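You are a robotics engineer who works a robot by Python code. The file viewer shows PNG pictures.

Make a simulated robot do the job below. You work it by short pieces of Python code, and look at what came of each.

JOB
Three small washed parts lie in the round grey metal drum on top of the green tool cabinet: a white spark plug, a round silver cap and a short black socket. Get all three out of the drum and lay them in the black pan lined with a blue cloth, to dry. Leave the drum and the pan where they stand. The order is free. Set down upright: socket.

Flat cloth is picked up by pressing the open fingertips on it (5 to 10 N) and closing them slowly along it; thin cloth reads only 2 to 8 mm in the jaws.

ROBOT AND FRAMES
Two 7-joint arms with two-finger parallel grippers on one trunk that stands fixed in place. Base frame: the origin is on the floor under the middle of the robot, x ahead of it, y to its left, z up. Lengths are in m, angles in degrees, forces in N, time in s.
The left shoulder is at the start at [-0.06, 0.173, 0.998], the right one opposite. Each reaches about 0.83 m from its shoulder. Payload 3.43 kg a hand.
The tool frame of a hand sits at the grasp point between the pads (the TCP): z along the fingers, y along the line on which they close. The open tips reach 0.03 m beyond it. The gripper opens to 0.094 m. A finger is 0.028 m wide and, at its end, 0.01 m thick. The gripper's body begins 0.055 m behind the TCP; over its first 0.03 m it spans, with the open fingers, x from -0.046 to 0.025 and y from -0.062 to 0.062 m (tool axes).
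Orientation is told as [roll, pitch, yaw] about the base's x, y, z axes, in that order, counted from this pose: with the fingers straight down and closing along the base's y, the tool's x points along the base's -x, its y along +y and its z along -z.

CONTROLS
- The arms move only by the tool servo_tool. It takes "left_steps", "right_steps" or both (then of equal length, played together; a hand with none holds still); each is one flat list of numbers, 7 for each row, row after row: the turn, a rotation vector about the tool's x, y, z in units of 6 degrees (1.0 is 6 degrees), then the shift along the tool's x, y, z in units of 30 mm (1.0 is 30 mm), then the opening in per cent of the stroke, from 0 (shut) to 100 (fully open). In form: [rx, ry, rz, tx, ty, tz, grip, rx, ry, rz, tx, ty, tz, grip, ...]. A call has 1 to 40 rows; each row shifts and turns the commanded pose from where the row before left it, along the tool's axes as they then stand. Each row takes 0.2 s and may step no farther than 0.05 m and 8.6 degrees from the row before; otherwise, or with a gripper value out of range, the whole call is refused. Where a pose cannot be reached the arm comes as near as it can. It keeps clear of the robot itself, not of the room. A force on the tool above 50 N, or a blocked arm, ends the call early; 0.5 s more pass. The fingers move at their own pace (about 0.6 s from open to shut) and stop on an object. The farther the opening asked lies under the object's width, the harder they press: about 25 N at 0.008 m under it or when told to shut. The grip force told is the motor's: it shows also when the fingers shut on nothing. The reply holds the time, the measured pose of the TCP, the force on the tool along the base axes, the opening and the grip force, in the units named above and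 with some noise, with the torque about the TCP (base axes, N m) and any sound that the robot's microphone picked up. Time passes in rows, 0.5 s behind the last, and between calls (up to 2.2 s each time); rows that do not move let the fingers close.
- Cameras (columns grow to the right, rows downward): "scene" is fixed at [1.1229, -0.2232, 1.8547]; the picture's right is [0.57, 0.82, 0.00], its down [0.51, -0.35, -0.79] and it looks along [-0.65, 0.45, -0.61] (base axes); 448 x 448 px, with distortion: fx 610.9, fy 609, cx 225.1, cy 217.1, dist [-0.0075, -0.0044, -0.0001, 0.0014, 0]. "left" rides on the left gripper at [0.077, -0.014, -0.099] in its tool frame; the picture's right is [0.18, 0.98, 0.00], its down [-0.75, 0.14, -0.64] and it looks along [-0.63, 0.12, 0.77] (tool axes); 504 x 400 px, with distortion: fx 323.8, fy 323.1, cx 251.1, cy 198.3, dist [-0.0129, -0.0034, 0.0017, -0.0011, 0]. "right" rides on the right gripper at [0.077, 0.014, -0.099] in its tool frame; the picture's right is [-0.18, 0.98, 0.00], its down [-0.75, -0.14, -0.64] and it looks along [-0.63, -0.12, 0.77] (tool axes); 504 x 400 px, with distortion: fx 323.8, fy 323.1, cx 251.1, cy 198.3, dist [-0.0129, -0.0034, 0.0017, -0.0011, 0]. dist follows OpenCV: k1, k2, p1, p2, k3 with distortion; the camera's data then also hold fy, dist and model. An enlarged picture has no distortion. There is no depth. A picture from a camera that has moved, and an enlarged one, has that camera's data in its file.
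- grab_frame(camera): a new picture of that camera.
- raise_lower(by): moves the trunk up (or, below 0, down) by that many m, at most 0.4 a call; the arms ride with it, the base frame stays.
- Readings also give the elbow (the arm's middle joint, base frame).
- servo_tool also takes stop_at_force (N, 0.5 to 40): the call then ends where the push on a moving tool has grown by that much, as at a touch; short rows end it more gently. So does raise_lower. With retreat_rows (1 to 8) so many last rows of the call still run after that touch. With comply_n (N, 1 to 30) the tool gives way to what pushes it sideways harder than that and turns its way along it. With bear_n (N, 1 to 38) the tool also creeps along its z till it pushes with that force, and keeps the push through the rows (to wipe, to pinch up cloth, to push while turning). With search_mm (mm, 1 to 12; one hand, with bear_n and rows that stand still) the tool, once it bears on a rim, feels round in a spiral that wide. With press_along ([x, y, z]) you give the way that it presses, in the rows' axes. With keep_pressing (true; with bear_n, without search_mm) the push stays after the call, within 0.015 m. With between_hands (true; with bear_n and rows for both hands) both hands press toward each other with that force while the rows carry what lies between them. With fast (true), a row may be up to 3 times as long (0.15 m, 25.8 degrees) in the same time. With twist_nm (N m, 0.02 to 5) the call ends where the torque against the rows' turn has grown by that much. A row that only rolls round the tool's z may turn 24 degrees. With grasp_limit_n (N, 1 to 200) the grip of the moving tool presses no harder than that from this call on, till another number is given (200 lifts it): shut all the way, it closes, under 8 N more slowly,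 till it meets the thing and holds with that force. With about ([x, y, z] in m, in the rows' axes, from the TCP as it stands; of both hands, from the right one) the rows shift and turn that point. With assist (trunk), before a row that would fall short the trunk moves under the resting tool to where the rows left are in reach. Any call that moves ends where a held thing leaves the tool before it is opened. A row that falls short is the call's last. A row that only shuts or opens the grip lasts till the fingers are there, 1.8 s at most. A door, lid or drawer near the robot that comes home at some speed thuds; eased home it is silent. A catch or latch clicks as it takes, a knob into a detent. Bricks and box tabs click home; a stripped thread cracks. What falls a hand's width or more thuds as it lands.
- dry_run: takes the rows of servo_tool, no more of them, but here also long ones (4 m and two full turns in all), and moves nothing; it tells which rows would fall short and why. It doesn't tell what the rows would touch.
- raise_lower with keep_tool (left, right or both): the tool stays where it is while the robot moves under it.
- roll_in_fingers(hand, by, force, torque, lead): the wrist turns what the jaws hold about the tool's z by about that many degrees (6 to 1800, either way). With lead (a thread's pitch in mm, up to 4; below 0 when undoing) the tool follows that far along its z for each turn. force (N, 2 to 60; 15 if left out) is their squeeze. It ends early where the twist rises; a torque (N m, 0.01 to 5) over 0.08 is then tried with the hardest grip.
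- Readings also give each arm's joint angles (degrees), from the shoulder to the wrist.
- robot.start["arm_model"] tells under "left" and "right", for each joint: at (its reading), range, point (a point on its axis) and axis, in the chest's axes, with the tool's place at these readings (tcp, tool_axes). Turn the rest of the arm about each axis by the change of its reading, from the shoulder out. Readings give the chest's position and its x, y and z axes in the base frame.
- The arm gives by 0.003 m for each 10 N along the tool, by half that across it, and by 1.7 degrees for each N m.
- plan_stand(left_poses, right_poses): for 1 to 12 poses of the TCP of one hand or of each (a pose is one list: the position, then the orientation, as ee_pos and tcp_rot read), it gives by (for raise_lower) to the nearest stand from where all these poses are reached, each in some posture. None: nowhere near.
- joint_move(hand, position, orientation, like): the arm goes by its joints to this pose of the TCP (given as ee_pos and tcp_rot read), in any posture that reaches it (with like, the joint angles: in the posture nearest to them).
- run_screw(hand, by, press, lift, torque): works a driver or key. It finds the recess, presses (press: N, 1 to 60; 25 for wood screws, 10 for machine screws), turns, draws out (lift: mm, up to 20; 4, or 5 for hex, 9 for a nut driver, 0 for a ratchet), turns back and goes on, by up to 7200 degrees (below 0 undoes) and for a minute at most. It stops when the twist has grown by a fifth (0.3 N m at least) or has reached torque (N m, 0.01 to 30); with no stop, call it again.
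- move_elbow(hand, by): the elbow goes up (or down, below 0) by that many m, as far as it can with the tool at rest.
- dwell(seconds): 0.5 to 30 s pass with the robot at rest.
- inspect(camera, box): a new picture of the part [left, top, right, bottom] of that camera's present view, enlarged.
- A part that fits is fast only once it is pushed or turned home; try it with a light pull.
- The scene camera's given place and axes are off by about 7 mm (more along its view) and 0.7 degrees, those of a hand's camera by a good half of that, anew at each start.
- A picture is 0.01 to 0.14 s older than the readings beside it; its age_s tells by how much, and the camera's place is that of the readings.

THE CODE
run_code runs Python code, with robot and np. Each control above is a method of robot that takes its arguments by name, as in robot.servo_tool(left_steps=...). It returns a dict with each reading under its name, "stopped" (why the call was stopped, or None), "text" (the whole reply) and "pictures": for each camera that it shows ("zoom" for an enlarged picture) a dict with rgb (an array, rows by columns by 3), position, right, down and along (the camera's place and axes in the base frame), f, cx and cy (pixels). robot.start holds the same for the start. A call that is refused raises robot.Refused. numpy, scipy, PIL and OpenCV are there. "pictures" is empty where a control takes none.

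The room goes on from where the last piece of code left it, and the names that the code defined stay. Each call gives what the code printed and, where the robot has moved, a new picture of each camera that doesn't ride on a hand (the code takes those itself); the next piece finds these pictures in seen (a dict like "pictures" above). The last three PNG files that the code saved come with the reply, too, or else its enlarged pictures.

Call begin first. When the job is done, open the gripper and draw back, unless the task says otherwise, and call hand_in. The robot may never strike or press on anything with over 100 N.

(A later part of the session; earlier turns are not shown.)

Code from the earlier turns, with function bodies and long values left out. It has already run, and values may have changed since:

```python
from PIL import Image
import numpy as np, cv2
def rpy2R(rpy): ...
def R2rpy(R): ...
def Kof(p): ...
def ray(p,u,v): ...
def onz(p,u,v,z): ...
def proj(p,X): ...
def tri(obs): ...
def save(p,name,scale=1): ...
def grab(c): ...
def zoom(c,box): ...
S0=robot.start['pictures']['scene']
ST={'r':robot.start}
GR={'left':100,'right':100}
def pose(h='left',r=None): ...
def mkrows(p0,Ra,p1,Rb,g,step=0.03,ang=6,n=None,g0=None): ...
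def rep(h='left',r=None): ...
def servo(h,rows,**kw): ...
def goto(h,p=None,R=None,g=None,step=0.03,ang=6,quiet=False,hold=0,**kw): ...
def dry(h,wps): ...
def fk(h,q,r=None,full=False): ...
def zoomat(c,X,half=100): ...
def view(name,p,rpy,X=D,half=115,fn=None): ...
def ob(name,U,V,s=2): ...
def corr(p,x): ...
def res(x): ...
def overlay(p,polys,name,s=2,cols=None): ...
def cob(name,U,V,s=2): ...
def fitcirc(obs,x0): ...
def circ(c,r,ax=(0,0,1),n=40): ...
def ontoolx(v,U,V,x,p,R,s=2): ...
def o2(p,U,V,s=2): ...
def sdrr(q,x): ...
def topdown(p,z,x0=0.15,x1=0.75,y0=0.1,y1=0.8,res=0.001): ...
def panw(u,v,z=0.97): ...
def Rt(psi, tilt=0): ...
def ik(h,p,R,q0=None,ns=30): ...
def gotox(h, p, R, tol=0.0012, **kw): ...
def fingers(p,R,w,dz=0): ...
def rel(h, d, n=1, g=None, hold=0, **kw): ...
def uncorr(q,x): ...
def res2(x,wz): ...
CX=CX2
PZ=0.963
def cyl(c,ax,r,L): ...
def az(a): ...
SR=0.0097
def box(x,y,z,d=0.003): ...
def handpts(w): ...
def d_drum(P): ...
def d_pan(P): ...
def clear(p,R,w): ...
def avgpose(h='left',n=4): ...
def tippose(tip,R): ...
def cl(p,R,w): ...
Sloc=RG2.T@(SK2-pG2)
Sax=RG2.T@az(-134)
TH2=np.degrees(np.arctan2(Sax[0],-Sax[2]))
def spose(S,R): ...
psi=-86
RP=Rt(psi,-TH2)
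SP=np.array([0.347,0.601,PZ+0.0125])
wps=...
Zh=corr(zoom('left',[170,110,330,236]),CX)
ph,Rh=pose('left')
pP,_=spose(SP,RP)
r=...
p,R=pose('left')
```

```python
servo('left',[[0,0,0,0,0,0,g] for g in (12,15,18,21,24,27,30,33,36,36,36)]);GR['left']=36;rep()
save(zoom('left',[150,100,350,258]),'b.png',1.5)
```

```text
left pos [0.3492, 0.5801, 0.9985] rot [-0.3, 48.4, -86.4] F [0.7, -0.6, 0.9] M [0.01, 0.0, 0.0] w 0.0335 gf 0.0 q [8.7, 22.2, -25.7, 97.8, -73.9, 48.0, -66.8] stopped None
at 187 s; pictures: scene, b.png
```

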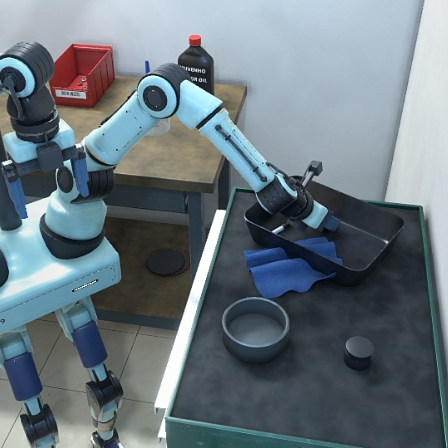

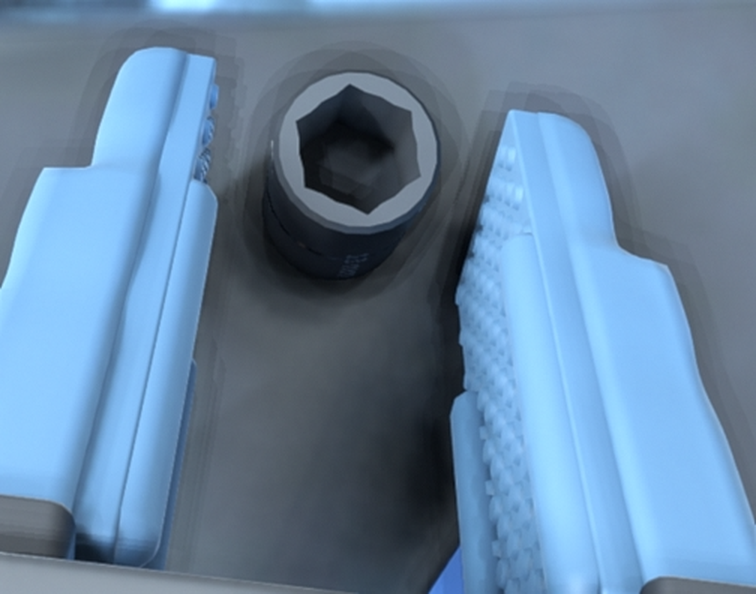

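```python
rel('left',[0,0,0.04],n=8)
rel('left',[0,0,0.09],n=6)
wps=[([0.33,0.50,1.18],Rt(-45,-15)),([0.29,0.47,1.20],Rt(20,0))]
r=dry('left',wps)
for p,R in wps: goto('left',p,R,g=100,step=0.02,ang=6,hold=1)
robot.dwell(seconds=2)
save(zoomat('left',[0.33,0.56,0.97],130),'a.png',2)
save(zoom('scene',[240,170,340,270]),'b.png',2)
```

```text
left pos [0.3478, 0.5778, 1.0365] rot [-0.3, 48.3, -86.4] F [0.4, 0.1, -0.2] M [0.0, 0.0, 0.03] w 0.0335 gf 0.0 q [7.6, 18.2, -24.7, 95.8, -70.9, 51.8, -73.2] stopped None
left pos [0.3479, 0.5793, 1.127] rot [-0.3, 48.3, -86.4] F [0.3, 0.1, -0.3] M [0.02, 0.03, 0.01] w 0.0335 gf 0.1 q [5.3, 12.1, -22.3, 87.0, -64.9, 61.7, -87.3] stopped None
9 rows: every row is in reach
left pos [0.3285, 0.5012, 1.1809] rot [-0.2, 15.0, -44.8] F [0.5, -0.3, 0.3] M [-0.04, 0.02, 0.02] w 0.094 gf 0.0 q [9.8, 16.6, -20.1, 57.0, -24.5, 97.8, -77.3] stopped None
left pos [0.2917, 0.4679, 1.1981] rot [0.1, 0.0, 19.9] F [-0.2, -0.8, -0.3] M [-0.01, 0.01, 0.02] w 0.094 gf 0.1 q [5.9, 3.0, -23.8, 70.1, -14.1, 93.5, -13.0] stopped None
at 198 s; pictures: scene, a.png, b.png
```

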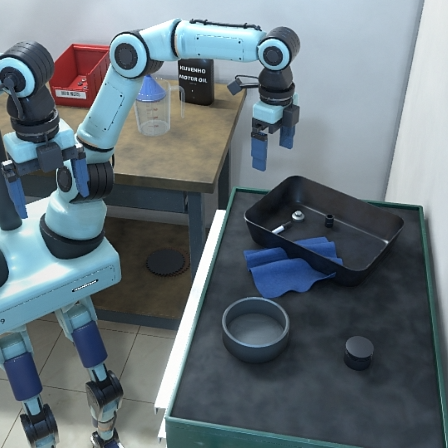

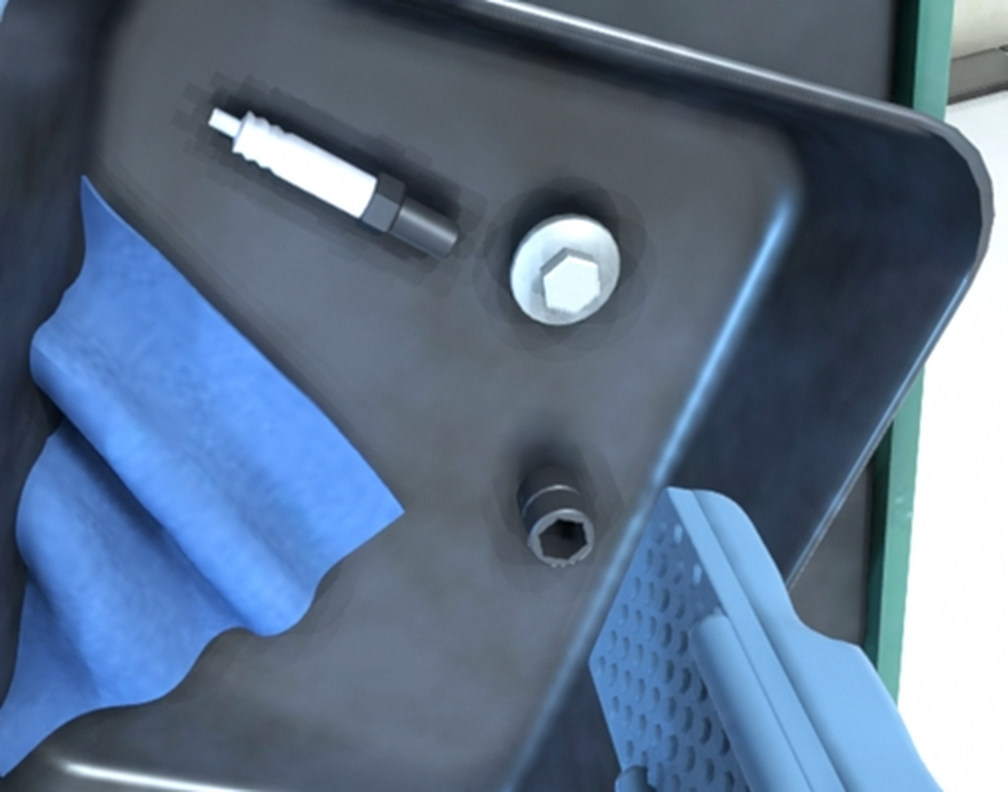

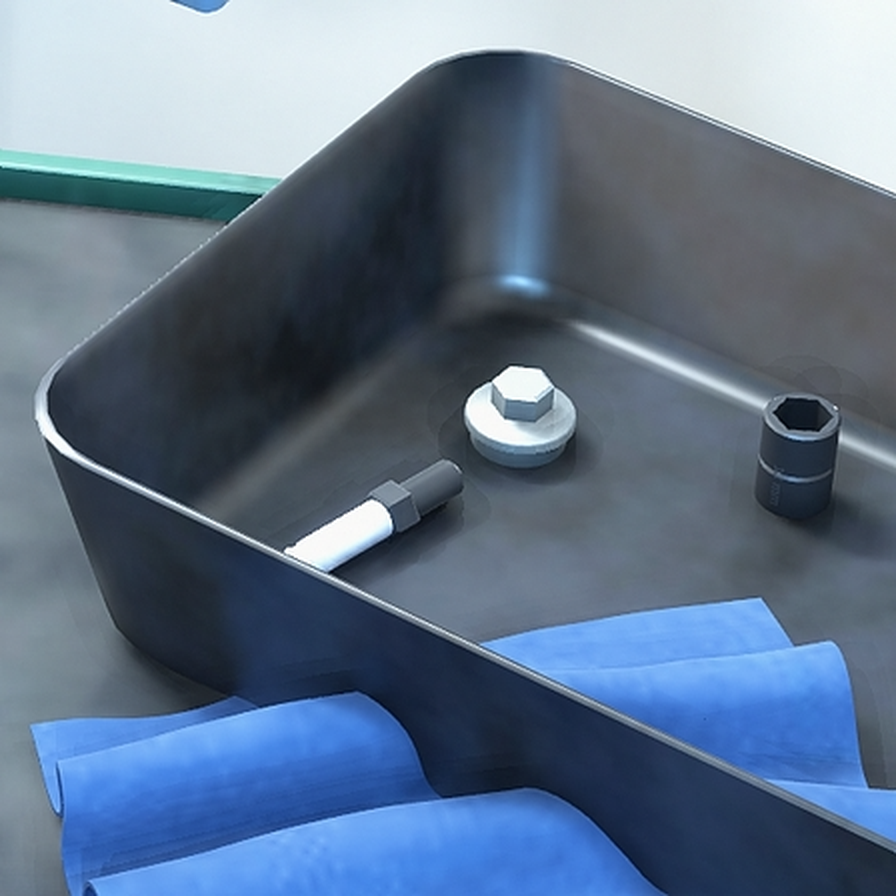

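```python
goto('left',[0.25,0.33,1.28],Rt(0,0),hold=2)
robot.dwell(seconds=3)
S1=grab('scene')
A=S0['rgb'][165:400,200:430];B=S1['rgb'][165:400,200:430]
Dd=np.clip(np.abs(A.astype(int)-B.astype(int))*3,0,255).astype(np.uint8)
Image.fromarray(np.hstack([A,B,Dd])).resize((1380,470),Image.LANCZOS).save('a.png')
```

```text
left pos [0.2495, 0.3327, 1.2838] rot [0.0, -0.1, 0.0] F [0.0, 0.1, -0.3] M [-0.01, 0.0, 0.03] w 0.094 gf 0.1 q [-8.0, -10.2, -5.3, 77.2, -22.4, 108.4, -5.9] stopped None
at 203 s; pictures: scene, a.png
```

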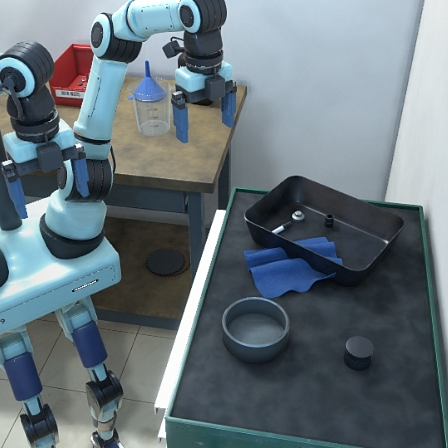

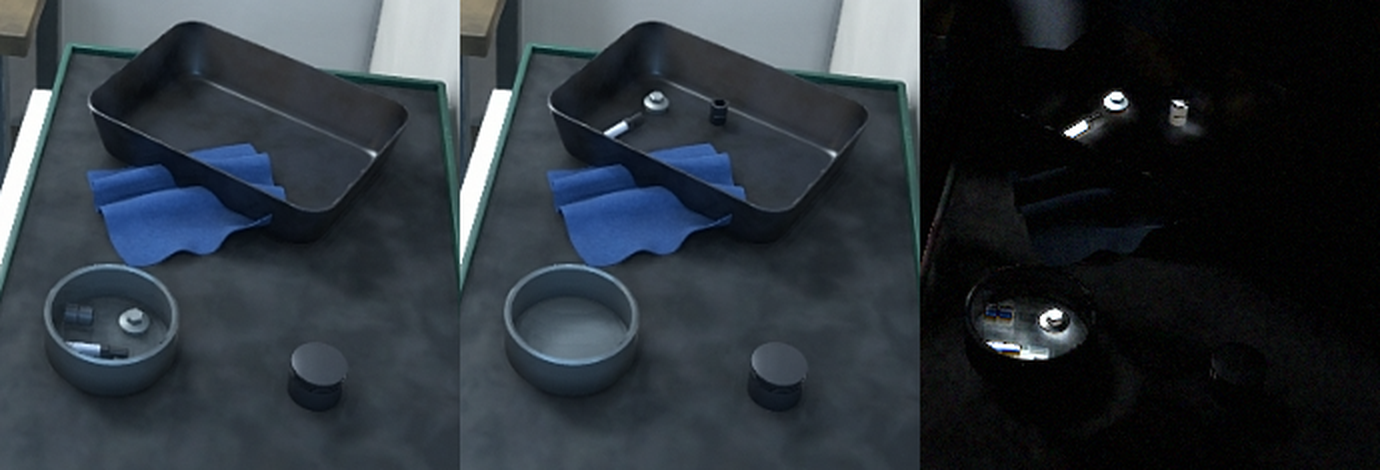

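Request:
hand_in()

```text
Handed in.
```

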